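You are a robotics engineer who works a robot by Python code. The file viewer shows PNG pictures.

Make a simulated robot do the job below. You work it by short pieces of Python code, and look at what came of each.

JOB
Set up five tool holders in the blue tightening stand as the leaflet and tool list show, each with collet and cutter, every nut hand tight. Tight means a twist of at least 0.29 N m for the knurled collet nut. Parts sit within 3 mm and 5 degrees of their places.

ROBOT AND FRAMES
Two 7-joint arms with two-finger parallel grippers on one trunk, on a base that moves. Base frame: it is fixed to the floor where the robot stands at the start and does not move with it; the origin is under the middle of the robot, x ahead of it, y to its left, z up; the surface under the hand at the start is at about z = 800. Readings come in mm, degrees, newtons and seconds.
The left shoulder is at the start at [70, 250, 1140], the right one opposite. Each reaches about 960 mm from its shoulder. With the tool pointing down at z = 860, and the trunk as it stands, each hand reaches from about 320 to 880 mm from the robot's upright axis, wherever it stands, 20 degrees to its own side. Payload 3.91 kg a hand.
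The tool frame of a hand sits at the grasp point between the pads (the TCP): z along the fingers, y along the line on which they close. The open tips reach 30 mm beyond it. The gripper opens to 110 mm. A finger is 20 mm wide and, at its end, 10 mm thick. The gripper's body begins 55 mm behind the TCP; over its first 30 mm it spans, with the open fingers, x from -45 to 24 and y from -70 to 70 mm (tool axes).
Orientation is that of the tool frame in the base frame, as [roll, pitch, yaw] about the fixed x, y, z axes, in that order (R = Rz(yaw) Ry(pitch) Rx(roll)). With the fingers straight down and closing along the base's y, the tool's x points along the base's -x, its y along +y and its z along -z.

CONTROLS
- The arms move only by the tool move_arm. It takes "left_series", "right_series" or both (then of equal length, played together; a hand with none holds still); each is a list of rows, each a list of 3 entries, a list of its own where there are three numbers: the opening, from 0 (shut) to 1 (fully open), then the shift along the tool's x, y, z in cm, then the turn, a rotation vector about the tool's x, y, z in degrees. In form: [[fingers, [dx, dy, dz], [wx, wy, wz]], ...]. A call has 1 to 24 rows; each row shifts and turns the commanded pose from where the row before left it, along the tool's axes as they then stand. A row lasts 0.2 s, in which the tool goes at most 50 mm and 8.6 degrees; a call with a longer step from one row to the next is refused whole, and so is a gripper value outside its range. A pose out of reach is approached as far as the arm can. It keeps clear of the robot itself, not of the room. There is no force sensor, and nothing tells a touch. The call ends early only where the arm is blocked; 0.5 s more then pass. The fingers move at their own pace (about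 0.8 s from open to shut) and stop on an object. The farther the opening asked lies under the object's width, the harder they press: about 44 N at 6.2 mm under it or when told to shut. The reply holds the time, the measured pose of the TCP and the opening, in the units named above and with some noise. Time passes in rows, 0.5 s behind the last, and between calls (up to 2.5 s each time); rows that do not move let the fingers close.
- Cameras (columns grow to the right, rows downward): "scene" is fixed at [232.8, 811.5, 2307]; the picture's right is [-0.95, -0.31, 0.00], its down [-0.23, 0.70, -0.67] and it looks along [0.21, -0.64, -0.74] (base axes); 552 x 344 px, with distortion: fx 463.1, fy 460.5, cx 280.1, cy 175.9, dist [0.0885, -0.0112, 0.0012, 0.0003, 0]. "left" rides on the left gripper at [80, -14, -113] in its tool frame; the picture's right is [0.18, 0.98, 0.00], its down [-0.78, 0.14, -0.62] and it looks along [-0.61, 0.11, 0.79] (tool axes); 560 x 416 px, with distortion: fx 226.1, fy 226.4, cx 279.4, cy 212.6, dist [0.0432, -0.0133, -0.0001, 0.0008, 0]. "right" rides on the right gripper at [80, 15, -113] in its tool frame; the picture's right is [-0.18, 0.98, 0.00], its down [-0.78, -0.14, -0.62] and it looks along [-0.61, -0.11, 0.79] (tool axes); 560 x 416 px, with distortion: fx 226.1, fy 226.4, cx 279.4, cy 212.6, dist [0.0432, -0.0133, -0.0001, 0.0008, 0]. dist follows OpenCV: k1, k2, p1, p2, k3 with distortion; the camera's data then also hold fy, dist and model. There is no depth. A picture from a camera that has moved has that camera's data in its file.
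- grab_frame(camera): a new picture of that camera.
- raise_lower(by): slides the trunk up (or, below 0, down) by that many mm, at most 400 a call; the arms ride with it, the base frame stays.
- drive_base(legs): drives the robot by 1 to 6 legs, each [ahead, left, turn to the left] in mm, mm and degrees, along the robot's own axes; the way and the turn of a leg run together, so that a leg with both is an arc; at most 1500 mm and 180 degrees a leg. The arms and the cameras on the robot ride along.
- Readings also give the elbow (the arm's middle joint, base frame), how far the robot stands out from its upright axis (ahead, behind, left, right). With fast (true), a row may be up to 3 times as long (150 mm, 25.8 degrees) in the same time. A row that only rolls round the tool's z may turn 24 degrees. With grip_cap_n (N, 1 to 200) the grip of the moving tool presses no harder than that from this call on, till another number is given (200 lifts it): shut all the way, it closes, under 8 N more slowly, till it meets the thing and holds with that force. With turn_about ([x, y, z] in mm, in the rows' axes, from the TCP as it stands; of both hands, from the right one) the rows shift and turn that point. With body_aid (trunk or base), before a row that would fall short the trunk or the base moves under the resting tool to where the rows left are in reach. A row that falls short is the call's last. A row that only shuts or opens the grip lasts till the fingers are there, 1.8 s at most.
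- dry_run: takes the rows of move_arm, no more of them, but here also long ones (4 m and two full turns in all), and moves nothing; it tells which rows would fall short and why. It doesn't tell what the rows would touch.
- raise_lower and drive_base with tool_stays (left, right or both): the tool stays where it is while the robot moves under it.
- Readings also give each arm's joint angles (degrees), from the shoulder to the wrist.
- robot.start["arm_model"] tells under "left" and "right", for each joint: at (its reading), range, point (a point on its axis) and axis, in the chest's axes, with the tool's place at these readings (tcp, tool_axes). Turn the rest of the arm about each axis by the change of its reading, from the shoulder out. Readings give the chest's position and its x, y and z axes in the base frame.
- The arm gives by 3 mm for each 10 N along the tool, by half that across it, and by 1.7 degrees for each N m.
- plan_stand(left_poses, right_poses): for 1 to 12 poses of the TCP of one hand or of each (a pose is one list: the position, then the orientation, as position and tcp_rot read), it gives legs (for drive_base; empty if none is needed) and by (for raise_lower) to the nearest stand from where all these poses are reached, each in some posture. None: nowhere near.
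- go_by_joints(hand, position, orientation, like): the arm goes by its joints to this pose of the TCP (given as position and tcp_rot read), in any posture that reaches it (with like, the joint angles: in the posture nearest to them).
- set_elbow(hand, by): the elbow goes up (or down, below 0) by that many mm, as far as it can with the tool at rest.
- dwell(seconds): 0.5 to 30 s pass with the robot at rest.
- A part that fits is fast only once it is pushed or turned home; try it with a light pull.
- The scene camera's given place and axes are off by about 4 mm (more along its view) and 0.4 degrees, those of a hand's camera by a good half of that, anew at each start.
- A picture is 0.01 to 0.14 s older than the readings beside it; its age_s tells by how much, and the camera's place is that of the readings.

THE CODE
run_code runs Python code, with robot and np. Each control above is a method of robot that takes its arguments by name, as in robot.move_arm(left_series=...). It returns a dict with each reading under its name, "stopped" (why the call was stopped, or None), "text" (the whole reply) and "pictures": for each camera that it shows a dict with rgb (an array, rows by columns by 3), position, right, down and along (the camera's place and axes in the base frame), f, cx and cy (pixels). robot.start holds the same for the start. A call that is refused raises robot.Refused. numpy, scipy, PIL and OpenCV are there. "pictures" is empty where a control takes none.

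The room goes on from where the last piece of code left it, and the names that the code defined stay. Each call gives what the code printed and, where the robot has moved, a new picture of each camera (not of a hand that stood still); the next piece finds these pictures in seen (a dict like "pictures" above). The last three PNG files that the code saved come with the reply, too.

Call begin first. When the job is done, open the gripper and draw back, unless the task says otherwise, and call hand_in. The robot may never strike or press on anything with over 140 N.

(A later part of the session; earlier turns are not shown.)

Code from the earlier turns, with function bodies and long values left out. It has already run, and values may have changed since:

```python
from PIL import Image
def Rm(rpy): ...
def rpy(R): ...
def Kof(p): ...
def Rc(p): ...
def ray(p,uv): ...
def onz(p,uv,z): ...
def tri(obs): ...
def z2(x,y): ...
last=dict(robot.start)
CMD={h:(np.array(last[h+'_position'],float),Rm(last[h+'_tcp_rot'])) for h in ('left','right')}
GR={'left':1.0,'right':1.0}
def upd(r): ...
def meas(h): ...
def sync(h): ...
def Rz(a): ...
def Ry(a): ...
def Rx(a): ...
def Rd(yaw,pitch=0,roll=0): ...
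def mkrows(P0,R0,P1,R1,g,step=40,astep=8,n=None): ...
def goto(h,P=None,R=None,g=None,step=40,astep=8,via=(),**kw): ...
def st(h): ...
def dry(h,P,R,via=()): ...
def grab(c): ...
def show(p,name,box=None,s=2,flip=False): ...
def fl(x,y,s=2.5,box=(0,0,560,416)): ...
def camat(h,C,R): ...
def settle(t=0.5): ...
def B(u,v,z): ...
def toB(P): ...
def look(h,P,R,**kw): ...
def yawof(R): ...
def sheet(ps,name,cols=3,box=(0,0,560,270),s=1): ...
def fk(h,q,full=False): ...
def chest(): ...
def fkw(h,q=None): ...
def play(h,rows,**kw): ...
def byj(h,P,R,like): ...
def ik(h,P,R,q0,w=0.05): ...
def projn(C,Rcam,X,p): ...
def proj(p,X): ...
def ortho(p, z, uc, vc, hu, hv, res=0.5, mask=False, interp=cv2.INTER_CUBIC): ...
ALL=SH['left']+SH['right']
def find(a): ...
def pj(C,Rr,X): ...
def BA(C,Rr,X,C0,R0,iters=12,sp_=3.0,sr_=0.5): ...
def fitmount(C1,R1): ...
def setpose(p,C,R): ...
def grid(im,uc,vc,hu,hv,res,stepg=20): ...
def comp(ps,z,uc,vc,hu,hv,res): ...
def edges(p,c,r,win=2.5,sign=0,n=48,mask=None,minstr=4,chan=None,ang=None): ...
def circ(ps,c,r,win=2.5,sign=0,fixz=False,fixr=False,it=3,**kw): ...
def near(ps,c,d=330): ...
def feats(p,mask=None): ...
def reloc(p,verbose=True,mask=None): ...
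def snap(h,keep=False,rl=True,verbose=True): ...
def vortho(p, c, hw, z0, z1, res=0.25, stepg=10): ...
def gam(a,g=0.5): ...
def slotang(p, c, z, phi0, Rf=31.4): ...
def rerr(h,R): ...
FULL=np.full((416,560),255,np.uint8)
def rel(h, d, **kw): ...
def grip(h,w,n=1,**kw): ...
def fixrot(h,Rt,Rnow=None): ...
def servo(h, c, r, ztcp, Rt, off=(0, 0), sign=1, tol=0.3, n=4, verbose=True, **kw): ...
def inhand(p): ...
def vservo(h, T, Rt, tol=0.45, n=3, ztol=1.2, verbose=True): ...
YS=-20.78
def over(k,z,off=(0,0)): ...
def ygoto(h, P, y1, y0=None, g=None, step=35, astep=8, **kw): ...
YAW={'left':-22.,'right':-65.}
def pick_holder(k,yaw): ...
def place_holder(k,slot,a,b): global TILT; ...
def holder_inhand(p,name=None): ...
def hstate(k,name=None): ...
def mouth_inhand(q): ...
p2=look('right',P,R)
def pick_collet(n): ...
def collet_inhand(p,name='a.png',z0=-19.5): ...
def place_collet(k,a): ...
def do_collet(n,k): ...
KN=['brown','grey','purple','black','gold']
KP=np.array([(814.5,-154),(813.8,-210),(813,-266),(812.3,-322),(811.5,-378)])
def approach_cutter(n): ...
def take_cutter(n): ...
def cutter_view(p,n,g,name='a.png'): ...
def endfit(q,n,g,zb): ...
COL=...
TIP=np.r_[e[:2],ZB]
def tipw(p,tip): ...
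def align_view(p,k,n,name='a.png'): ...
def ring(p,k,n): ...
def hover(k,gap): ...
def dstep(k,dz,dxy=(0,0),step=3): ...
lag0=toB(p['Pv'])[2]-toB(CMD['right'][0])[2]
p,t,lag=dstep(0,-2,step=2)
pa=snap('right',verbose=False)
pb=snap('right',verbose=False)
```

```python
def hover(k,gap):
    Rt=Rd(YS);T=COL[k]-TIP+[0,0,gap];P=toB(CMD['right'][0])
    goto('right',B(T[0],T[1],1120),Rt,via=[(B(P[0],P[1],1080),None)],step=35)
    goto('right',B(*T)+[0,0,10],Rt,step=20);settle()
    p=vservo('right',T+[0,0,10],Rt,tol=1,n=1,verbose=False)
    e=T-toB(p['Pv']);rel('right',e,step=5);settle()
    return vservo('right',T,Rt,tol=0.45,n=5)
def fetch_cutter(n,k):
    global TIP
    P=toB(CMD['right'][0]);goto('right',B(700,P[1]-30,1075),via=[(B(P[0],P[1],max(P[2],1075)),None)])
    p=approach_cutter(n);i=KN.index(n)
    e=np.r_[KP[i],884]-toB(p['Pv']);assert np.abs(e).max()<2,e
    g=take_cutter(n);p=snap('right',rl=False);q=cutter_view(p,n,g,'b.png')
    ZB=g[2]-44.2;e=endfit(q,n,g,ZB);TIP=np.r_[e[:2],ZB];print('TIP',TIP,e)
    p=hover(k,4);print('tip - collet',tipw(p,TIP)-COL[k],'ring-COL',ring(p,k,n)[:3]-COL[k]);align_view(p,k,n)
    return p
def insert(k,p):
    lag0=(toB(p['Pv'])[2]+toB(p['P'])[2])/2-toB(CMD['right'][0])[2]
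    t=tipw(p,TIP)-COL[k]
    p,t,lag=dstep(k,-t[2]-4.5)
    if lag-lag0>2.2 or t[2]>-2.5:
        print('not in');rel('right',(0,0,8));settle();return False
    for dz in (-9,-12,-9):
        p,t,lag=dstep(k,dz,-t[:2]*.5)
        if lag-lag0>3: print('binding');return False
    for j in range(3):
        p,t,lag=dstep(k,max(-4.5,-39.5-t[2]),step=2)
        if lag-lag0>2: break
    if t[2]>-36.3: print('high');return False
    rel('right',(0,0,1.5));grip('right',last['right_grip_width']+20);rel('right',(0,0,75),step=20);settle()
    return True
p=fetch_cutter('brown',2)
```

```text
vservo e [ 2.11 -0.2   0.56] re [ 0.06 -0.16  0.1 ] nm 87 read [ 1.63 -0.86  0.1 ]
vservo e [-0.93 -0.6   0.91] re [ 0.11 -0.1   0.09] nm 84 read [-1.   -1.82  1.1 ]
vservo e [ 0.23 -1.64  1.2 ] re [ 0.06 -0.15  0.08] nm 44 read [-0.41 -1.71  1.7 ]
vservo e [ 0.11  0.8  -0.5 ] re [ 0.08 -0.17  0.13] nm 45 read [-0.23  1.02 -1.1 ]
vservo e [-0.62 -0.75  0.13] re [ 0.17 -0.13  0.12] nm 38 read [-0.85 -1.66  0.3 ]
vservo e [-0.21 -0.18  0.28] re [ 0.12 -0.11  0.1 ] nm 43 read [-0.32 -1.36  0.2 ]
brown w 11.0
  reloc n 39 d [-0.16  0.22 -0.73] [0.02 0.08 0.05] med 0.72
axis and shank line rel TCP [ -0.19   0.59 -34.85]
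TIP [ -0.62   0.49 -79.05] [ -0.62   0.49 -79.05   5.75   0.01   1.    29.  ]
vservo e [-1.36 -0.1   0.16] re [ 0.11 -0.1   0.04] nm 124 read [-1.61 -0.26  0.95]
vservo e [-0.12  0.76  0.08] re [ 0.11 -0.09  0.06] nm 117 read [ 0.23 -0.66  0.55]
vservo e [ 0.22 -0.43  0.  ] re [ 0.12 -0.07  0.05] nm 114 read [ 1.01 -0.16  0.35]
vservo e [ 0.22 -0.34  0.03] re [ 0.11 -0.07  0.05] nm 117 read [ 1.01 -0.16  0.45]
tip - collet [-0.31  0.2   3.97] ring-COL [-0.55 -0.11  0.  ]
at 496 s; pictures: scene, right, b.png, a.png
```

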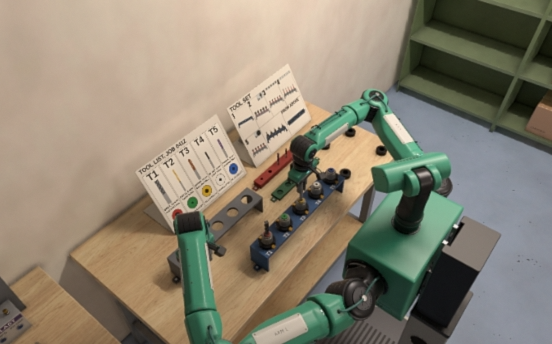

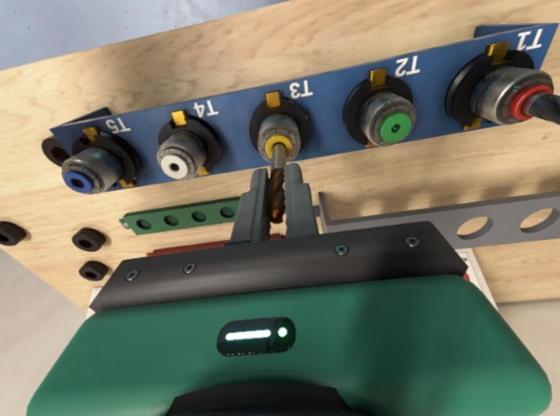

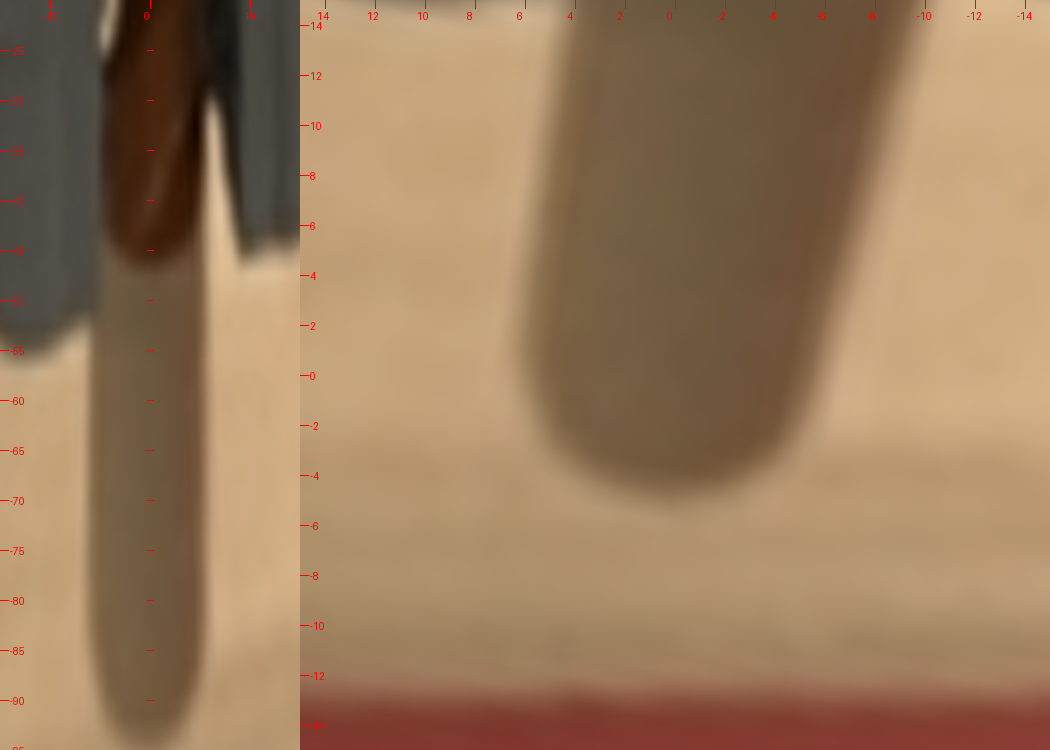

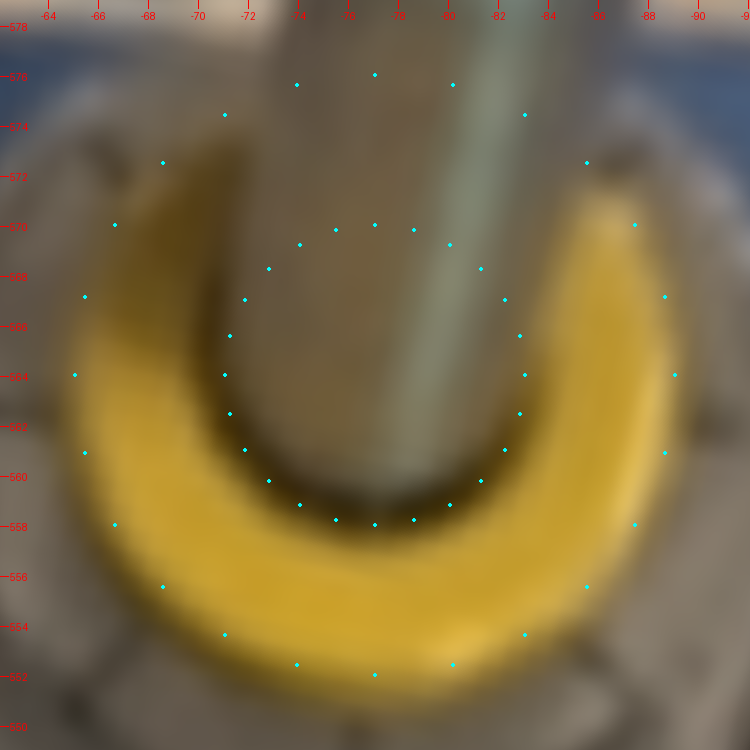

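```python
ok=insert(2,p);print(ok)
if ok: p=fetch_cutter('purple',4)
```

```text
tip - collet [-0.69  0.18 -5.03] lag -1.6 rerr [-0.1   0.1  -0.12]
tip - collet [ -0.05  -0.2  -13.41] lag -0.7 rerr [-0.1   0.2  -0.12]
tip - collet [  0.12  -0.04 -25.78] lag -1.3 rerr [-0.1   0.2  -0.12]
tip - collet [  0.23   0.17 -33.65] lag 0.0 rerr [-0.2   0.2  -0.12]
tip - collet [ -0.17   0.24 -37.37] lag 0.7 rerr [-0.2   0.1  -0.12]
tip - collet [ -0.09   0.23 -37.45] lag 2.8 rerr [-0.1   0.2  -0.12]
True
vservo e [ 1.05 -1.13  4.33] re [ 0.15 -0.19  0.07] nm 132 read [ 0.99 -0.97  4.2 ]
vservo e [ 0.42  0.47 -0.95] re [ 0.15 -0.2   0.07] nm 146 read [ 0.19  0.66 -1.3 ]
vservo e [-1.26  3.2  -1.84] re [ 0.1  -0.3   0.03] nm 81 read [-1.6   2.35 -2.  ]
vservo e [ 0.35 -0.23 -0.25] re [-0.16  0.16  0.04] nm 71 read [ 0.89 -0.69 -1.  ]
vservo e [-0.07 -0.46 -0.41] re [-0.15  0.14  0.01] nm 58 read [ 1.05 -0.84 -0.9 ]
purple w 9.0
  reloc n 61 d [-0.4  -0.45  0.18] [ 0.05  0.   -0.04] med 0.5
axis and shank line rel TCP [ -0.17  -0.06 -35.27]
TIP [ -0.57   0.06 -79.47] [ -0.57   0.06 -79.47   4.75   0.02   1.    29.  ]
vservo e [-0.05 -0.18  0.69] re [-0.07 -0.12  0.  ] nm 277 read [-0.26 -1.49  0.57]
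tip - collet [-0.11  0.29  3.31] ring-COL [-0.24  0.07  0.  ]
at 530 s; pictures: scene, right, b.png, a.png
```

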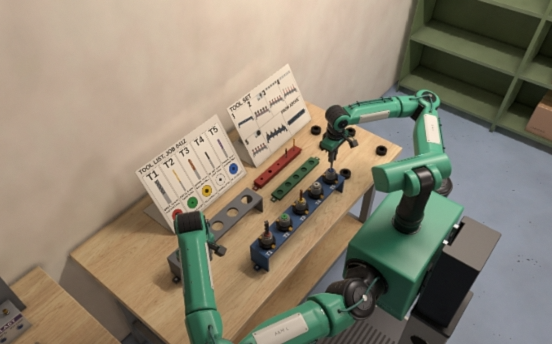

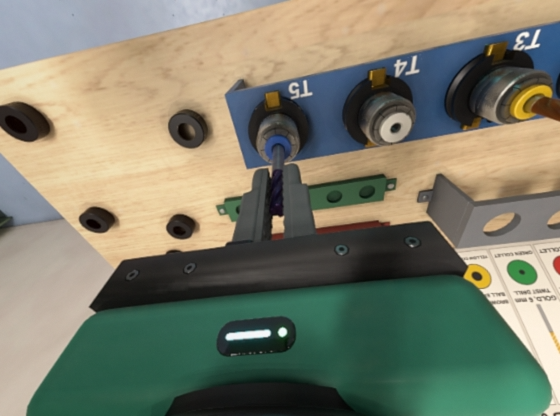

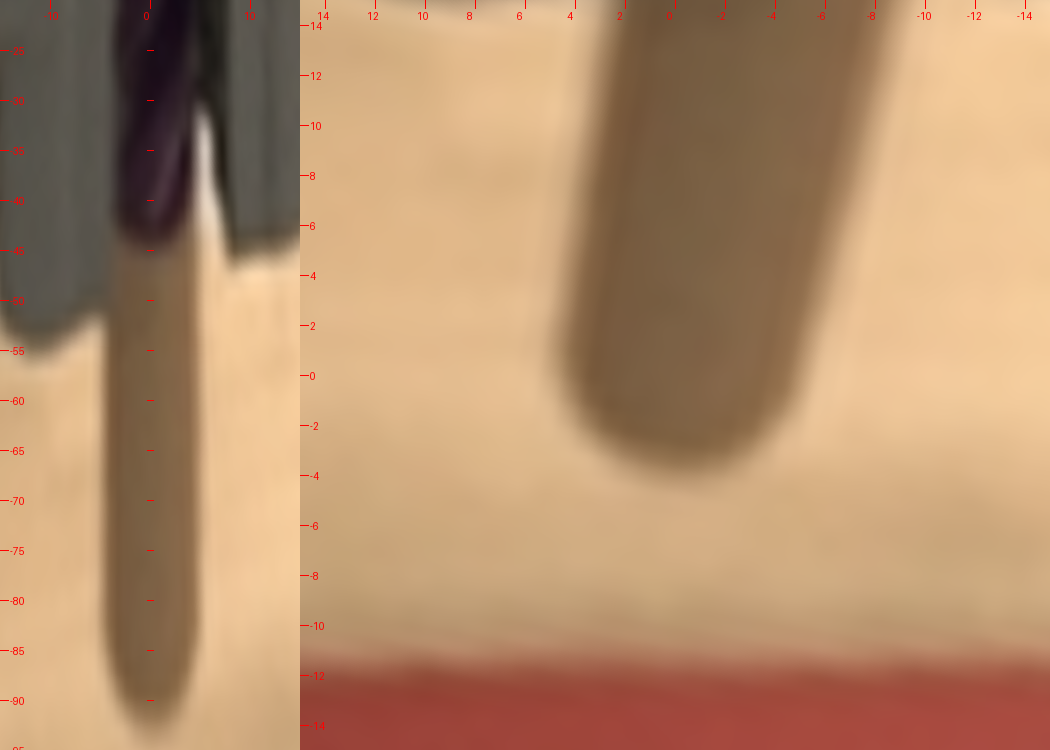

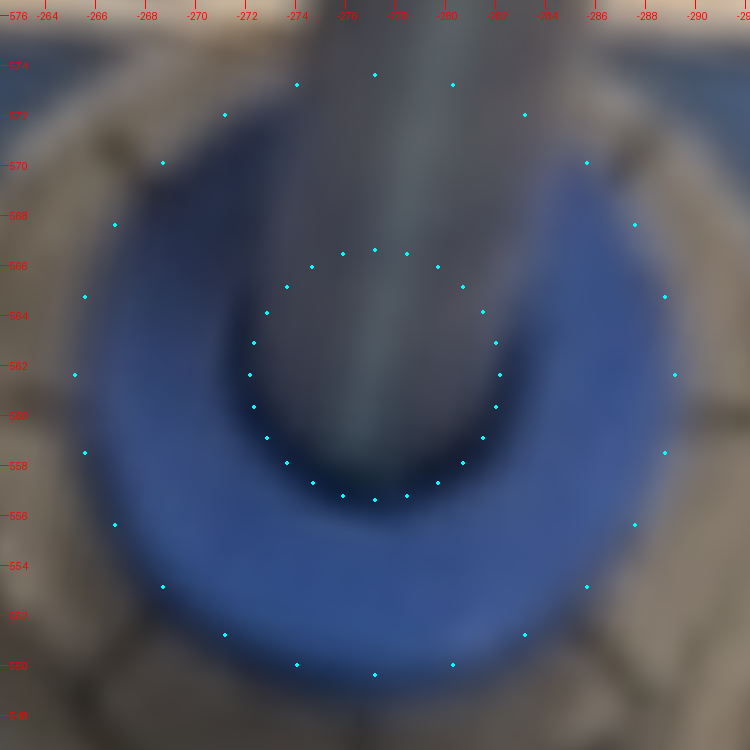

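```python
ok=insert(4,p);print(ok)
if ok: p=fetch_cutter('black',3)
```

```text
tip - collet [-0.26  0.   -4.01] lag 0.2 rerr [ 0.1   0.1  -0.12]
tip - collet [ -0.68   0.38 -13.45] lag 0.0 rerr [ 0.1   0.1  -0.12]
tip - collet [ -0.27   0.06 -26.03] lag -0.8 rerr [-0.1   0.2  -0.02]
tip - collet [ -0.5    0.37 -34.8 ] lag -1.2 rerr [-0.2   0.1  -0.12]
tip - collet [ -0.33   0.33 -37.45] lag 0.7 rerr [-0.2   0.   -0.12]
tip - collet [ -0.33   0.36 -37.37] lag 2.7 rerr [-0.3   0.   -0.12]
True
vservo e [ 2.94 -1.09 -0.4 ] re [ 0.07 -0.08  0.03] nm 142 read [ 3.09 -0.97  0.9 ]
vservo e [-0.91  0.23  1.59] re [ 0.1  -0.11  0.05] nm 128 read [-0.9   0.03  1.1 ]
vservo e [-2.2  -0.21  0.77] re [ 0.16 -0.07  0.05] nm 67 read [-1.96 -0.25 -0.2 ]
vservo e [ 0.39  1.09 -0.19] re [ 0.16 -0.11  0.08] nm 71 read [ 0.62  1.12 -0.9 ]
vservo e [-0.24  0.31  0.63] re [ 0.12 -0.14  0.03] nm 63 read [-0.39  0.11  0.9 ]
black w 6.7
  reloc n 65 d [ 0.07 -0.15 -0.64] [-0.01  0.01 -0.03] med 0.79
axis and shank line rel TCP [ -0.61   0.78 -34.55]
TIP [ -1.11   0.16 -78.75] [ -1.11   0.16 -78.75   3.75   0.03   1.    29.  ]
vservo e [0.11 0.41 0.75] re [ 0.03 -0.14  0.01] nm 215 read [-0.32  1.08  0.35]
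tip - collet [-0.3  -0.44  3.25] ring-COL [0.31 0.03 0.  ]
at 563 s; pictures: scene, right, b.png, a.png
```

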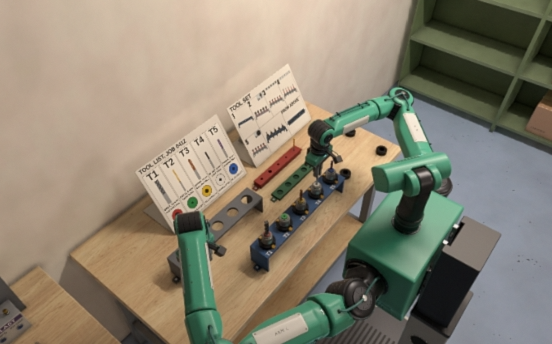

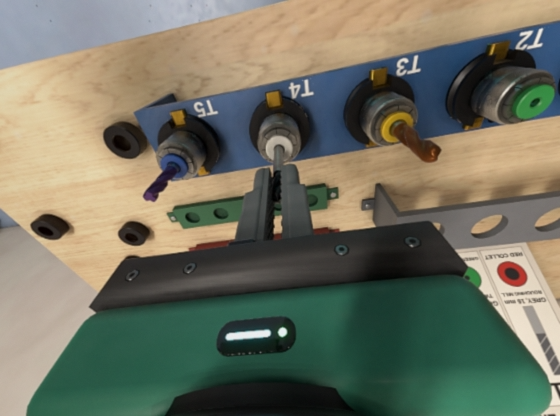

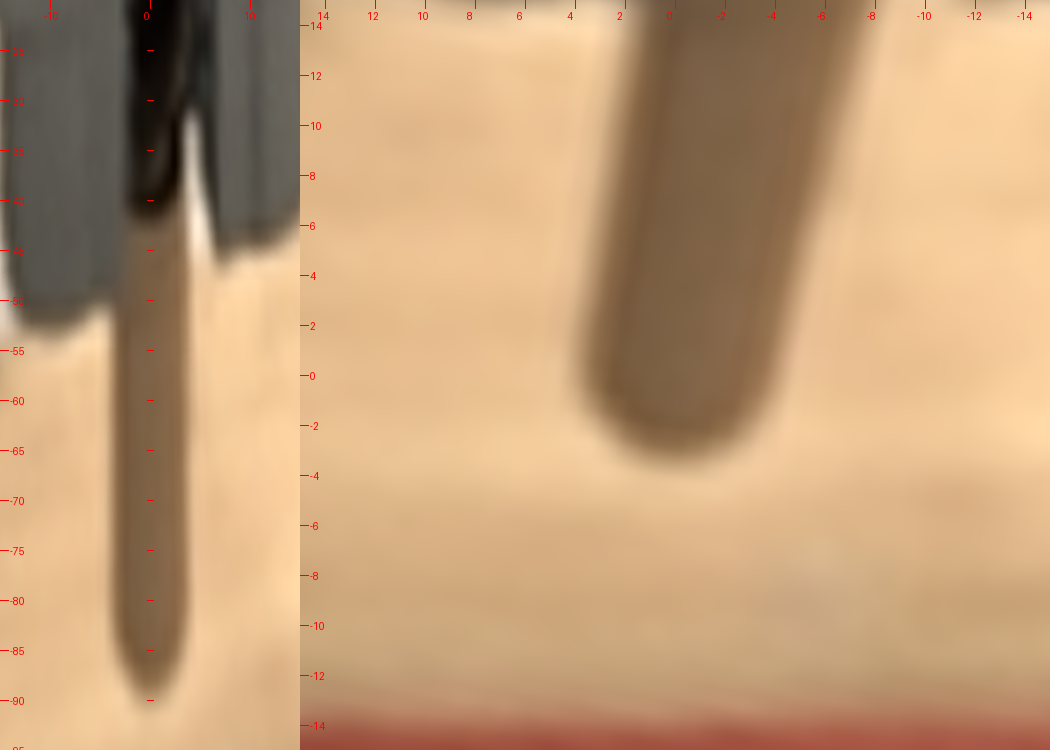

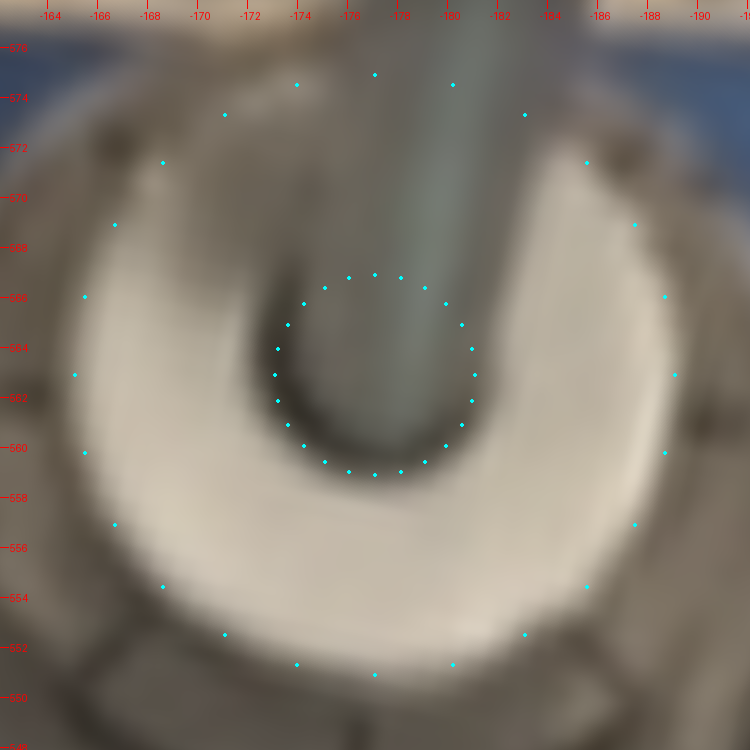

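```python
p,t,lag=dstep(3,-1.5,(0.6,0.45))
ok=insert(3,p);print(ok)
if ok: p=fetch_cutter('gold',1)
```

```text
tip - collet [0.55 0.22 1.7 ] lag 0.7 rerr [-0.1   0.1  -0.02]
tip - collet [ 0.09  0.2  -4.74] lag 0.1 rerr [-0.1   0.2  -0.02]
tip - collet [  0.02   0.1  -14.28] lag 0.6 rerr [-0.1   0.1  -0.02]
tip - collet [ -0.04   0.12 -25.87] lag 0.3 rerr [-0.1   0.1  -0.02]
tip - collet [ -0.16  -0.1  -34.79] lag 0.4 rerr [ 0.1   0.3  -0.02]
tip - collet [ -0.12  -0.04 -37.21] lag 2.7 rerr [ 0.    0.2  -0.02]
True
vservo e [0.95 0.26 0.1 ] re [ 0.16 -0.27  0.07] nm 131 read [ 1.51 -0.03  1.2 ]
vservo e [-0.09 -1.23  0.87] re [ 0.16 -0.3   0.07] nm 82 read [-0.13 -1.37  0.4 ]
vservo e [ 0.68 -0.23 -0.69] re [-0.15  0.08  0.05] nm 72 read [ 0.22 -0.29 -0.8 ]
vservo e [0.53 0.75 0.81] re [-0.18  0.08  0.05] nm 56 read [-0.07  0.24  1.1 ]
vservo e [ 0.02  0.75 -0.77] re [-0.19  0.05  0.04] nm 59 read [-0.47 -0.43 -0.9 ]
gold w 4.9
  reloc n 62 d [-0.38 -0.52 -0.29] [-0.09  0.02 -0.12] med 0.51
axis and shank line rel TCP [  0.49   0.2  -35.32]
TIP [ -0.26   0.21 -79.52] [ -0.26   0.21 -79.52   2.75   0.02   1.    29.  ]
vservo e [-0.32 -1.35 -1.43] re [-0.12 -0.04 -0.04] nm 136 read [-0.06 -2.01 -1.78]
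vservo e [0.66 0.86 0.39] re [-0.11 -0.03 -0.02] nm 151 read [1.38 0.75 0.22]
vservo e [-0.41 -0.25 -0.77] re [-0.12 -0.03 -0.03] nm 131 read [-0.71 -0.54 -0.18]
vservo e [-0.06  0.06  1.13] re [-0.12 -0.07 -0.02] nm 151 read [-0.04 -0.61  1.52]
tip - collet [-0.03  0.11  2.87] ring-COL [-0.43  0.13  0.  ]
at 602 s; pictures: scene, right, b.png, a.png
```

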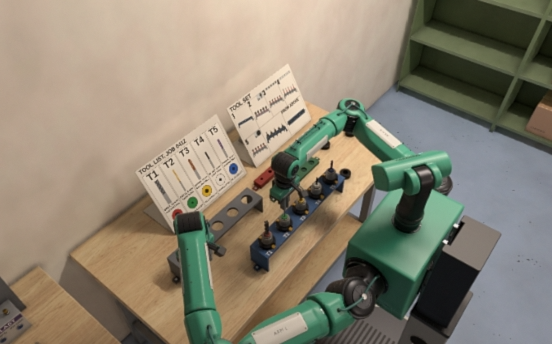

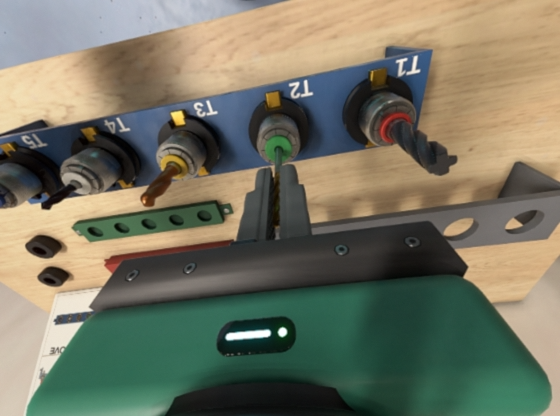

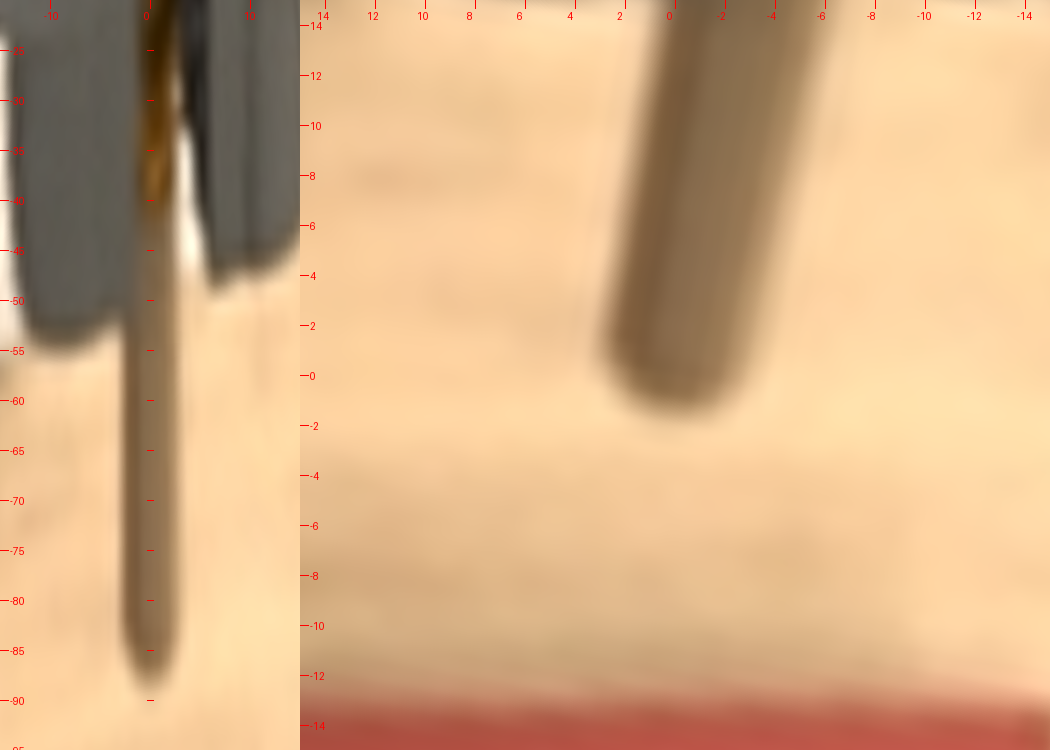

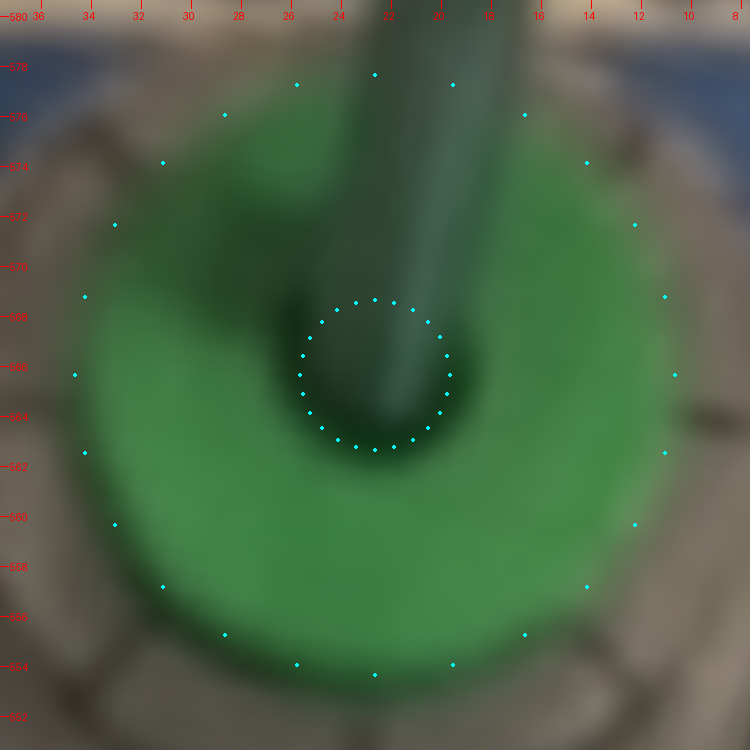

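```python
ok=insert(1,p);print(ok)
if ok:
    pc=snap('right');show(pc,'b.png',box=(0,40,560,240),s=3,flip=True)
    goto('right',B(700,-100,1090));ygoto('right',B(700,-500,1060),YS,g=1.0)
Image.fromarray(grid(comp([ALL[i] for i in(15,16,17,20,33,34,35,36)],820,670,-540,210,170,0.4),670,-540,210,170,0.4)).save('a.png')
```

```text
tip - collet [-0.13 -0.18 -4.72] lag 0.2 rerr [0.1  0.1  0.08]
tip - collet [ -0.03  -0.12 -13.14] lag 0.2 rerr [ 0.    0.2  -0.12]
tip - collet [ -0.05  -0.06 -24.37] lag 1.4 rerr [-0.09  0.5   0.08]
tip - collet [ -0.03  -0.17 -33.96] lag 0.6 rerr [-0.1   0.2  -0.02]
tip - collet [ -0.04  -0.2  -37.1 ] lag 2.3 rerr [-0.1   0.2  -0.02]
True
  reloc n 167 d [0.22 0.42 0.27] [-0.01  0.1   0.06] med 0.33
at 618 s; pictures: scene, right, b.png, a.png
```

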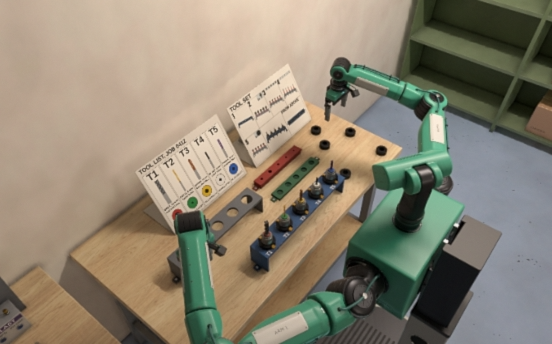

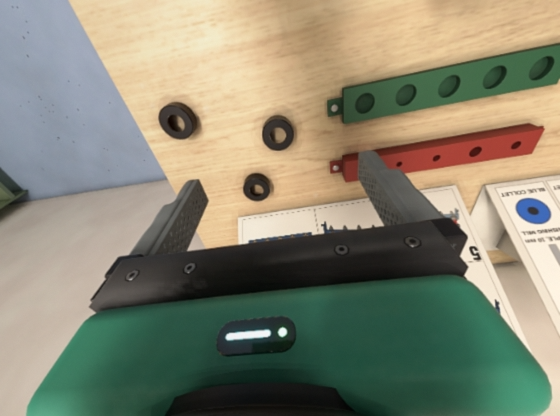

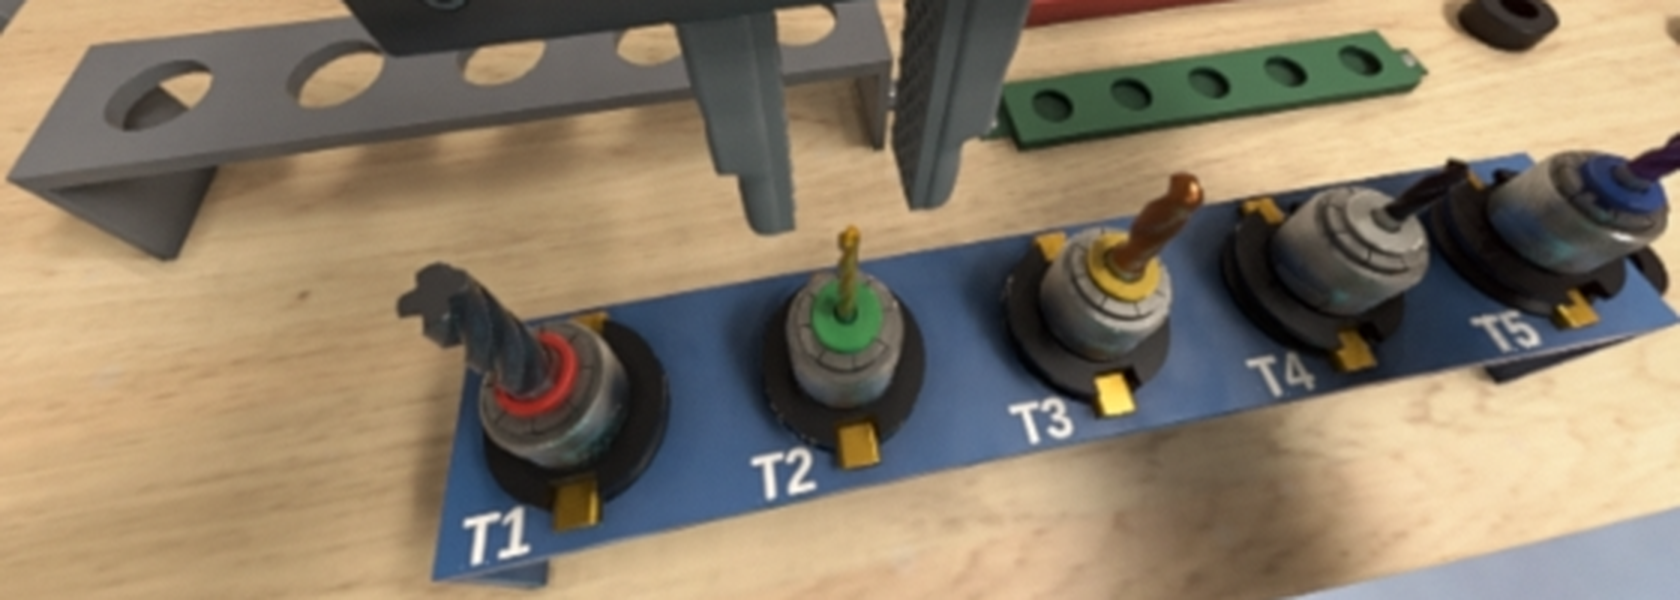

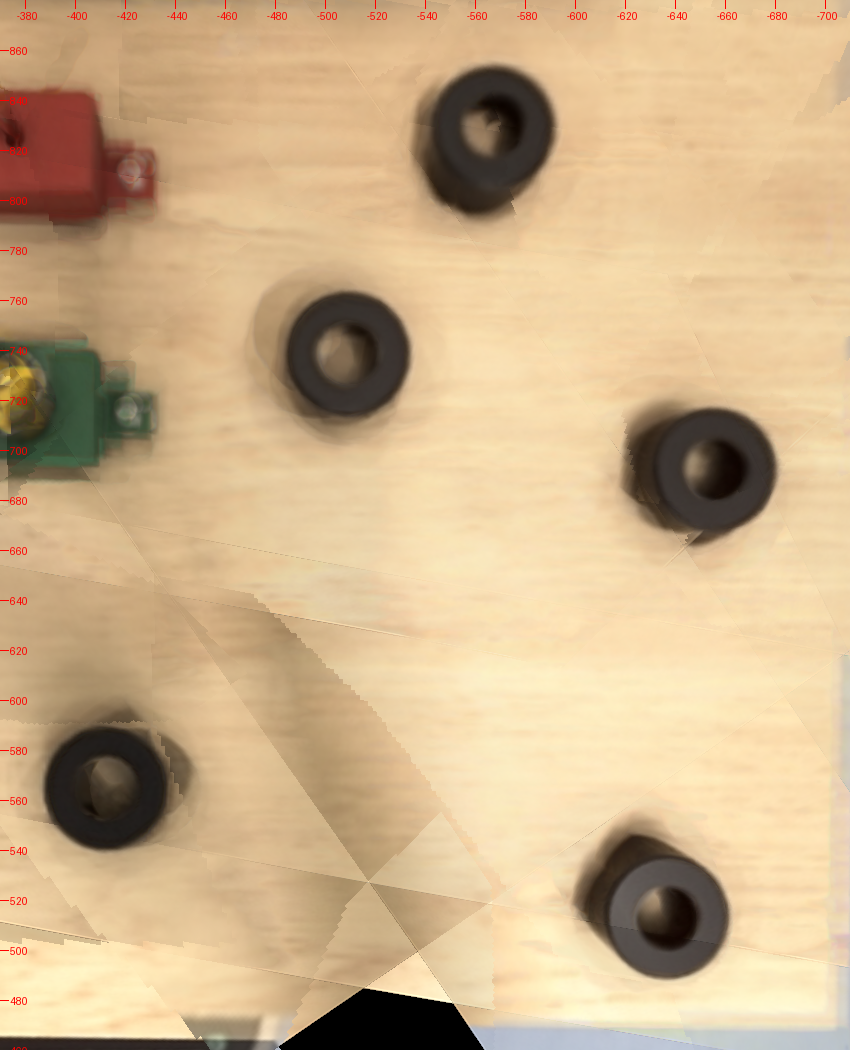

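```python
NP=np.array([(565,-412.5),(738.5,-509),(829.5,-567.5),(692.5,-656),(513.5,-637)])
for i in range(5):
    c=np.r_[NP[i],821];ps=near(ALL[15:],c,420)
    x=circ(ps,c,12.5,win=1.5,sign=0,minstr=2);print(x)
Image.fromarray(gam(vortho(p2,NP[1],35,785,840,0.08,2),0.6)).save('b.png')
def nut_hole(p,c,**kw):
    return circ([p],c,12.5,win=1.8,sign=0,mask=FULL,minstr=1.5,**kw)
def approach_nut(i):
    Rt=Rd(YS);P=toB(CMD['right'][0])
    ygoto('right',B(*NP[i],max(1000,P[2]-80)),YS,g=72/110)
    goto('right',B(*NP[i],865),Rt,step=30);settle()
    p=vservo('right',np.r_[NP[i],865],Rt,tol=1,ztol=2,n=1)
    return p
p=approach_nut(1);print(nut_hole(p,np.r_[NP[1],821],fixz=True))
Image.fromarray(grid(gam(ortho(p,821,*NP[1],35,35,0.1)),*NP[1],35,35,0.1,5)).save('a.png')
```

```text
[ 564.53 -412.63  821.42   12.33    0.3     9.    361.  ]
[ 738.35 -509.23  821.09   12.4     0.3     9.    362.  ]
[ 828.79 -566.84  821.7    12.18    0.29    3.    111.  ]
[ 691.95 -655.24  821.64   12.11    0.26    4.    179.  ]
[ 513.14 -636.67  821.46   12.3     0.2     4.    170.  ]
vservo e [ 1.69 -3.39  0.65] re [-0.3   0.11  0.05] nm 81 read [ 1.54 -4.    0.9 ]
vservo e [-0.07 -0.14 -0.31] re [-0.29  0.04  0.06] nm 91 read [-0.02 -0.31  0.  ]
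[ 737.75 -509.05  821.     11.77    0.21    1.     43.  ]
at 622 s; pictures: scene, right, b.png, a.png
```

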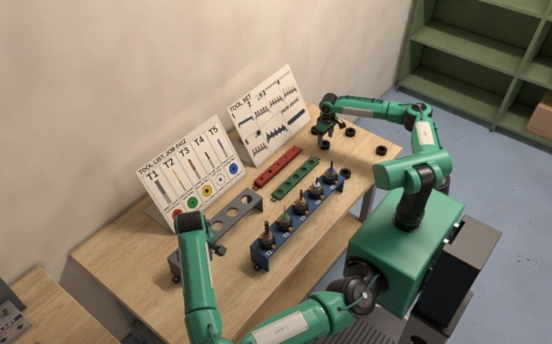

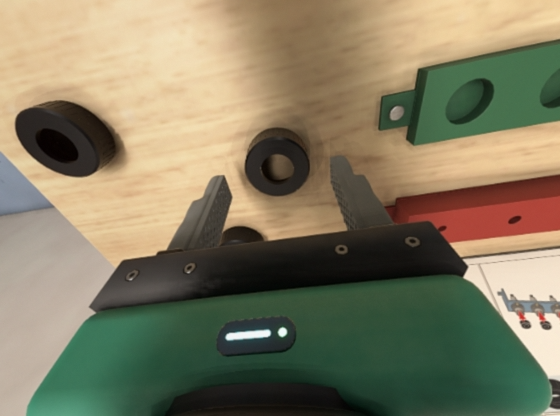

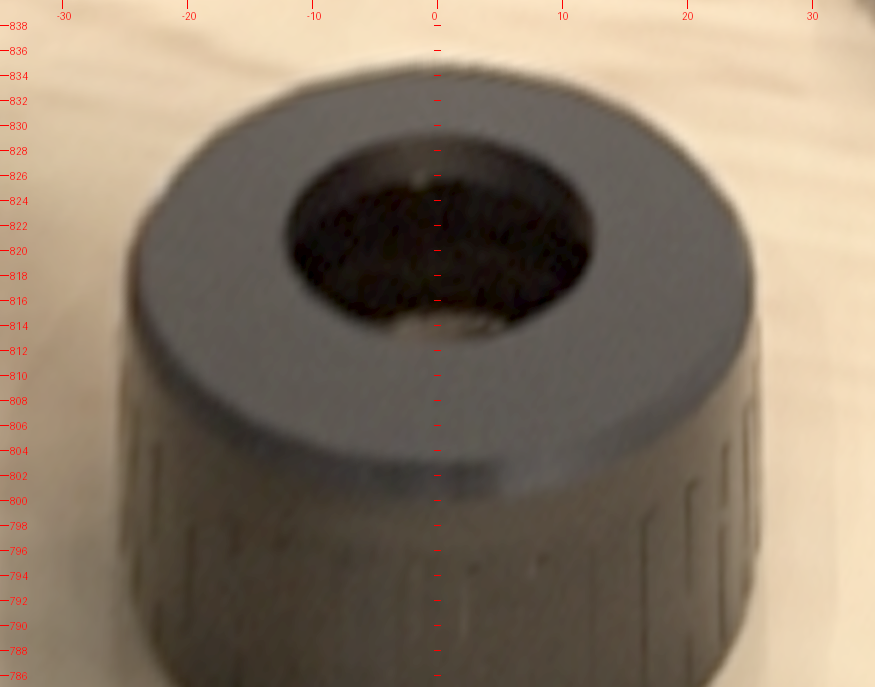

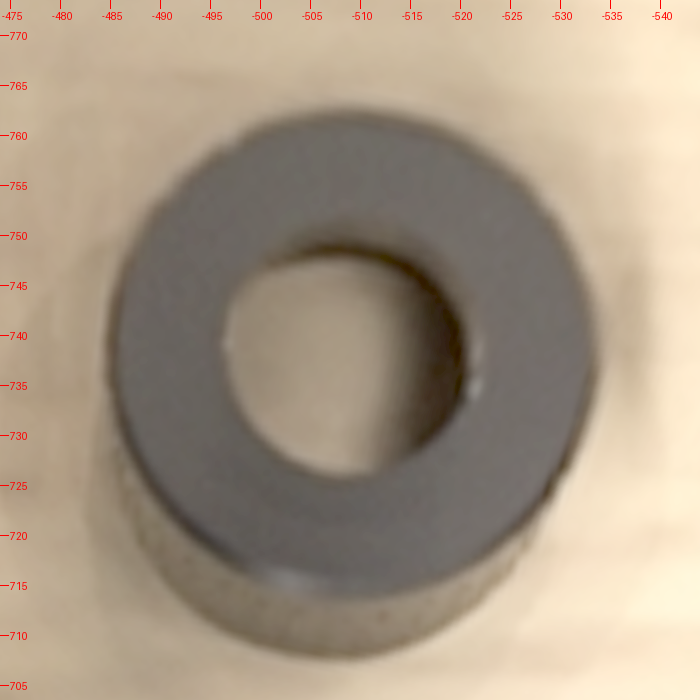

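```python
NP=np.array([(564.6,-412.6),(738.35,-509.2),(828.9,-566.9),(692.0,-655.3),(513.2,-636.7)])
def nut_fit(p,c,fixz=True):
    a=circ([p],[c[0],c[1],c[2]-1],24.9,win=2,sign=0,mask=FULL,fixz=True,fixr=True,ang=np.r_[-55:56:4],minstr=2)
    b=circ([p],c,12.35,win=2,sign=0,mask=FULL,fixz=True,fixr=True,ang=np.r_[110:236:5],minstr=2)
    d=circ([p],[c[0],c[1],c[2]-22],24.9,win=2,sign=0,mask=FULL,fixz=True,fixr=True,ang=np.r_[130:225:4],minstr=2)
    return a,b,d
def take_nut(i):
    Rt=Rd(YS);T=np.r_[NP[i],838]
    p=snap('right',verbose=False);e=T-toB(p['Pv']);rel('right',e,step=10);settle()
    p=vservo('right',T,Rt,tol=0.7,ztol=0.9,n=3)
    print('on table',[None if x is None else x[[0,1,4,6]]-[*NP[i],0,0] for x in nut_fit(p,np.r_[NP[i],821.4])])
    grip('right',0,grip_cap_n=30);settle();print('w',last['right_grip_width'])
    p=snap('right');g=np.r_[NP[i],821.4]-toB(p['Pv']);print('nut top rel TCP',g)
    rel('right',(0,0,60),step=15);settle()
    p=snap('right',rl=False);q=inhand(p);f=nut_fit(q,np.r_[g[0],0.1,g[2]]);print('in hand',[None if x is None else x[[0,1,4,6]] for x in f])
    Image.fromarray(grid(gam(ortho(q,g[2],0,0,35,35,0.1)),0,0,35,35,0.1,5)).save('a.png')
    return g,f
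g,f=take_nut(1)
```

```text
vservo e [-1.49  0.78 -0.01] re [-0.23  0.04  0.01] nm 57 read [-0.77  0.55  0.  ]
vservo e [-0.46  0.06  0.15] re [-0.19  0.02  0.09] nm 68 read [-0.85  0.2  -0.4 ]
on table [array([-0.4 , -0.05,  0.15, 28.  ]), array([ 0.08, -0.09,  0.09, 25.  ]), array([ 0.34, -0.15,  0.02, 24.  ])]
w 49.3
  reloc n 72 d [-0.44  0.24 -0.46] [-0.07 -0.   -0.01] med 0.63
nut top rel TCP [ -0.19   0.41 -16.46]
in hand [array([-0.07, -0.03,  0.09, 28.  ]), array([ 0.09,  0.21,  0.1 , 26.  ]), array([ 0.61,  0.03,  0.01, 24.  ])]
at 629 s; pictures: scene, right, a.png
```

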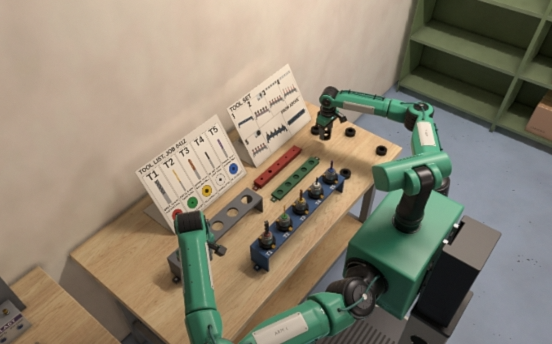

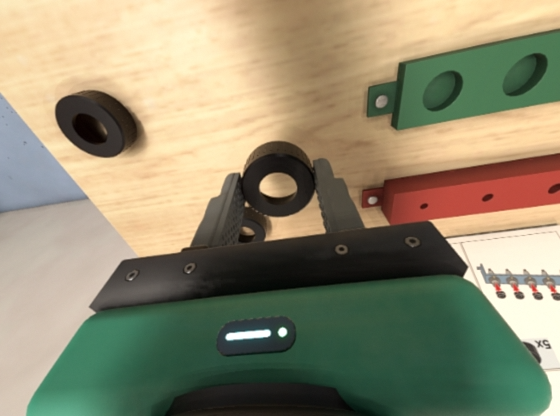

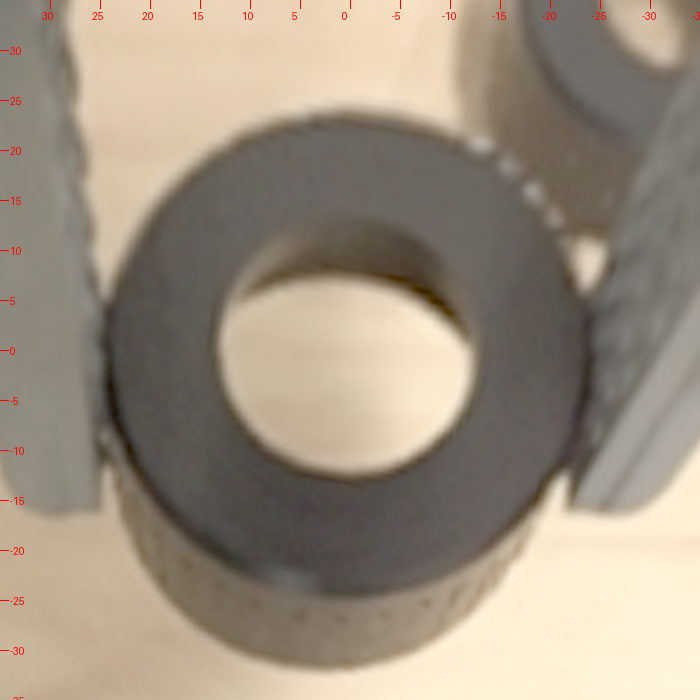

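```python
AX=np.array([(566.85,122.5),(565.6,22.65),(564.15,-77.1),(562.95,-177.15),(561.6,-277.3)])
NUT=np.array([0.2,0.1,g[2]])
def nstate(k,verbose=True):
    p=snap('right',verbose=False);t=tipw(p,NUT);tr=toB(p['P']+p['R']@np.array([-NUT[0],NUT[1],-NUT[2]]))
    lag=(toB(p['Pv'])[2]+toB(p['P'])[2])/2-toB(CMD['right'][0])[2]
    re=toB(rerr('right',CMD['right'][1]))
    if verbose: print('nut top xy',t[:2]-AX[k],'z',t[2].round(2),'(read',tr[:2]-AX[k],tr[2].round(1),') lag',round(lag,1),'rerr',re,'nm',p['nm'],'yaw',round(YAW['right']),'j7',last['right_joint angles'][6],'w',last['right_grip_width'])
    return p,np.r_[t[:2]-AX[k],t[2]],lag,re
def nut_over(k):
    Rt=Rd(YS);P=toB(CMD['right'][0]);T=np.r_[AX[k]-NUT[:2],0]
    goto('right',B(T[0],T[1],1095),Rt,via=[(B(P[0],P[1],1095),None)],step=35)
    goto('right',B(T[0],T[1],1072),Rt,step=12);settle()
    vservo('right',T+[0,0,1072],Rt,tol=1.2,ztol=3,n=1)
    rel('right',(0,0,-62),step=12);settle()
    vservo('right',T+[0,0,1010],Rt,tol=1,ztol=3,n=1,verbose=False)
    p,t,lag,re=nstate(k);rel('right',(-t[0],-t[1],970-t[2]),step=6);settle()
    return vservo('right',T+[0,0,970-NUT[2]],Rt,tol=0.45,n=4)
p=nut_over(4)
p,t,lag0,re=nstate(4)
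for i in range(6):
    rel('right',(0,0,-3),step=1.5);settle();p,t,lag,re=nstate(4)
    if lag-lag0>1.8: break
show(p,'a.png',box=(200,110,360,240),s=5)
```

```text
vservo e [ 1.49 -0.03  0.27] re [-0.08 -0.11  0.  ] nm 213 read [1.95 0.09 0.4 ]
vservo e [-1.22 -0.21  0.49] re [-0.06 -0.14  0.02] nm 234 read [-1.44 -0.82  0.4 ]
nut top xy [ 1.12 -0.42] z 994.39 (read [ 1.1  -0.33] 994.0 ) lag -0.6 rerr [ 0.1   0.1  -0.12] nm 204 yaw -21 j7 63.1 w 49.3
vservo e [-0.09 -0.64 -1.39] re [-0.08 -0.13  0.02] nm 189 read [-0.28 -1.68 -1.24]
vservo e [-0.42 -0.15 -0.17] re [-0.08 -0.14  0.02] nm 197 read [-0.29  0.13 -0.44]
nut top xy [0.38 0.17] z 970.15 (read [ 0.27 -0.1 ] 970.4 ) lag 1.3 rerr [ 0.1   0.1  -0.12] nm 193 yaw -21 j7 63.1 w 49.3
nut top xy [ 0.89 -0.75] z 966.65 (read [ 1.07 -0.55] 966.9 ) lag 0.8 rerr [ 0.1   0.1  -0.12] nm 186 yaw -21 j7 62.9 w 49.3
nut top xy [ 0.72 -0.55] z 963.73 (read [ 1.14 -0.36] 963.4 ) lag 0.6 rerr [ 0.21  0.4  -0.02] nm 193 yaw -21 j7 62.7 w 49.3
nut top xy [ 0.53 -0.69] z 961.41 (read [ 1.64 -0.66] 961.1 ) lag 1.3 rerr [ 0.1   0.1  -0.02] nm 183 yaw -21 j7 62.9 w 49.3
nut top xy [ 0.23 -0.57] z 959.17 (read [ 0.42 -1.08] 959.2 ) lag 2.2 rerr [ 0.2   0.1  -0.02] nm 188 yaw -21 j7 62.8 w 49.3
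nut top xy [ 0.2  -0.63] z 959.27 (read [ 0.36 -1.11] 959.2 ) lag 5.2 rerr [ 0.2  -0.   -0.02] nm 184 yaw -21 j7 62.8 w 49.3
at 647 s; pictures: scene, right, a.png
```

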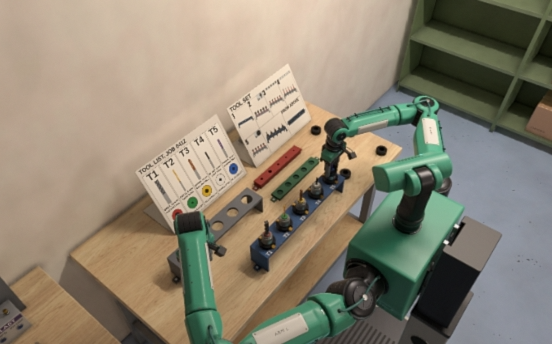

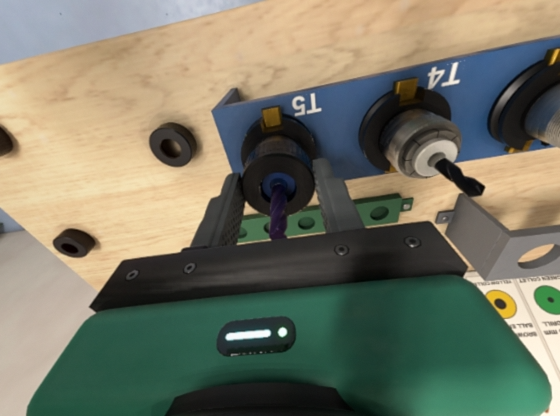

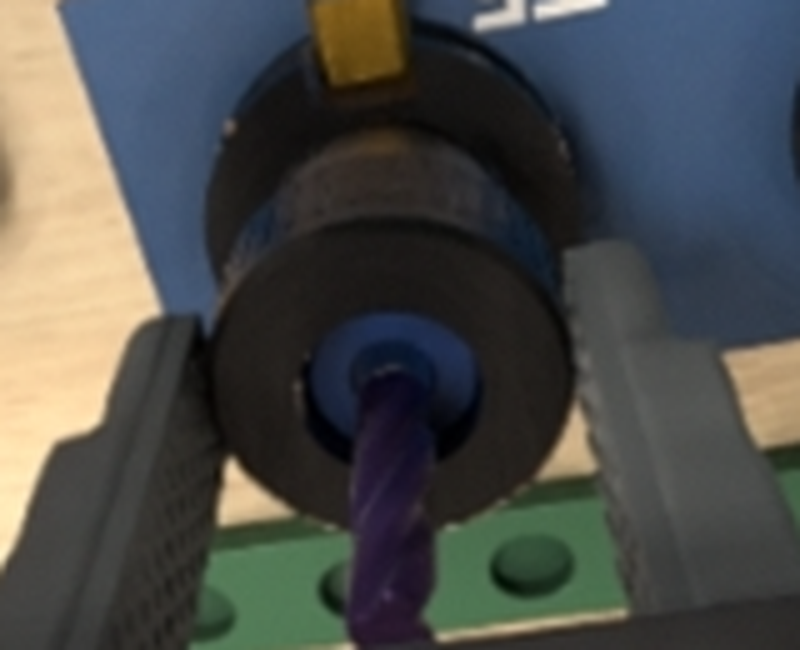

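```python
def roll(deg,rate=20):
    # positive = clockwise seen from above
    n=int(np.ceil(abs(deg)/rate));r=play('right',[[GR['right'],[0,0,0],[0,0,deg/n]]]*n);YAW['right']-=deg;return r
rel('right',(-0.3,0.5,1.2));settle();nstate(4)
for i in range(2):
    roll(45,15);settle();p,t,lag,re=nstate(4)
```

```text
nut top xy [ 0.24 -0.65] z 959.28 (read [ 0.36 -1.11] 959.2 ) lag 4.1 rerr [ 0.2  -0.   -0.02] nm 190 yaw -21 j7 62.8 w 49.3
nut top xy [ 0.17 -0.67] z 958.87 (read [ 0.41 -1.06] 959.0 ) lag 3.7 rerr [ 0.21 -0.07  0.38] nm 95 yaw -66 j7 107.5 w 49.3
nut top xy [ 0.14 -0.61] z 958.88 (read [ 0.58 -1.02] 958.8 ) lag 3.7 rerr [ 0.1  -0.2   0.18] nm 79 yaw -111 j7 152.7 w 49.3
at 651 s; pictures: scene, right
```

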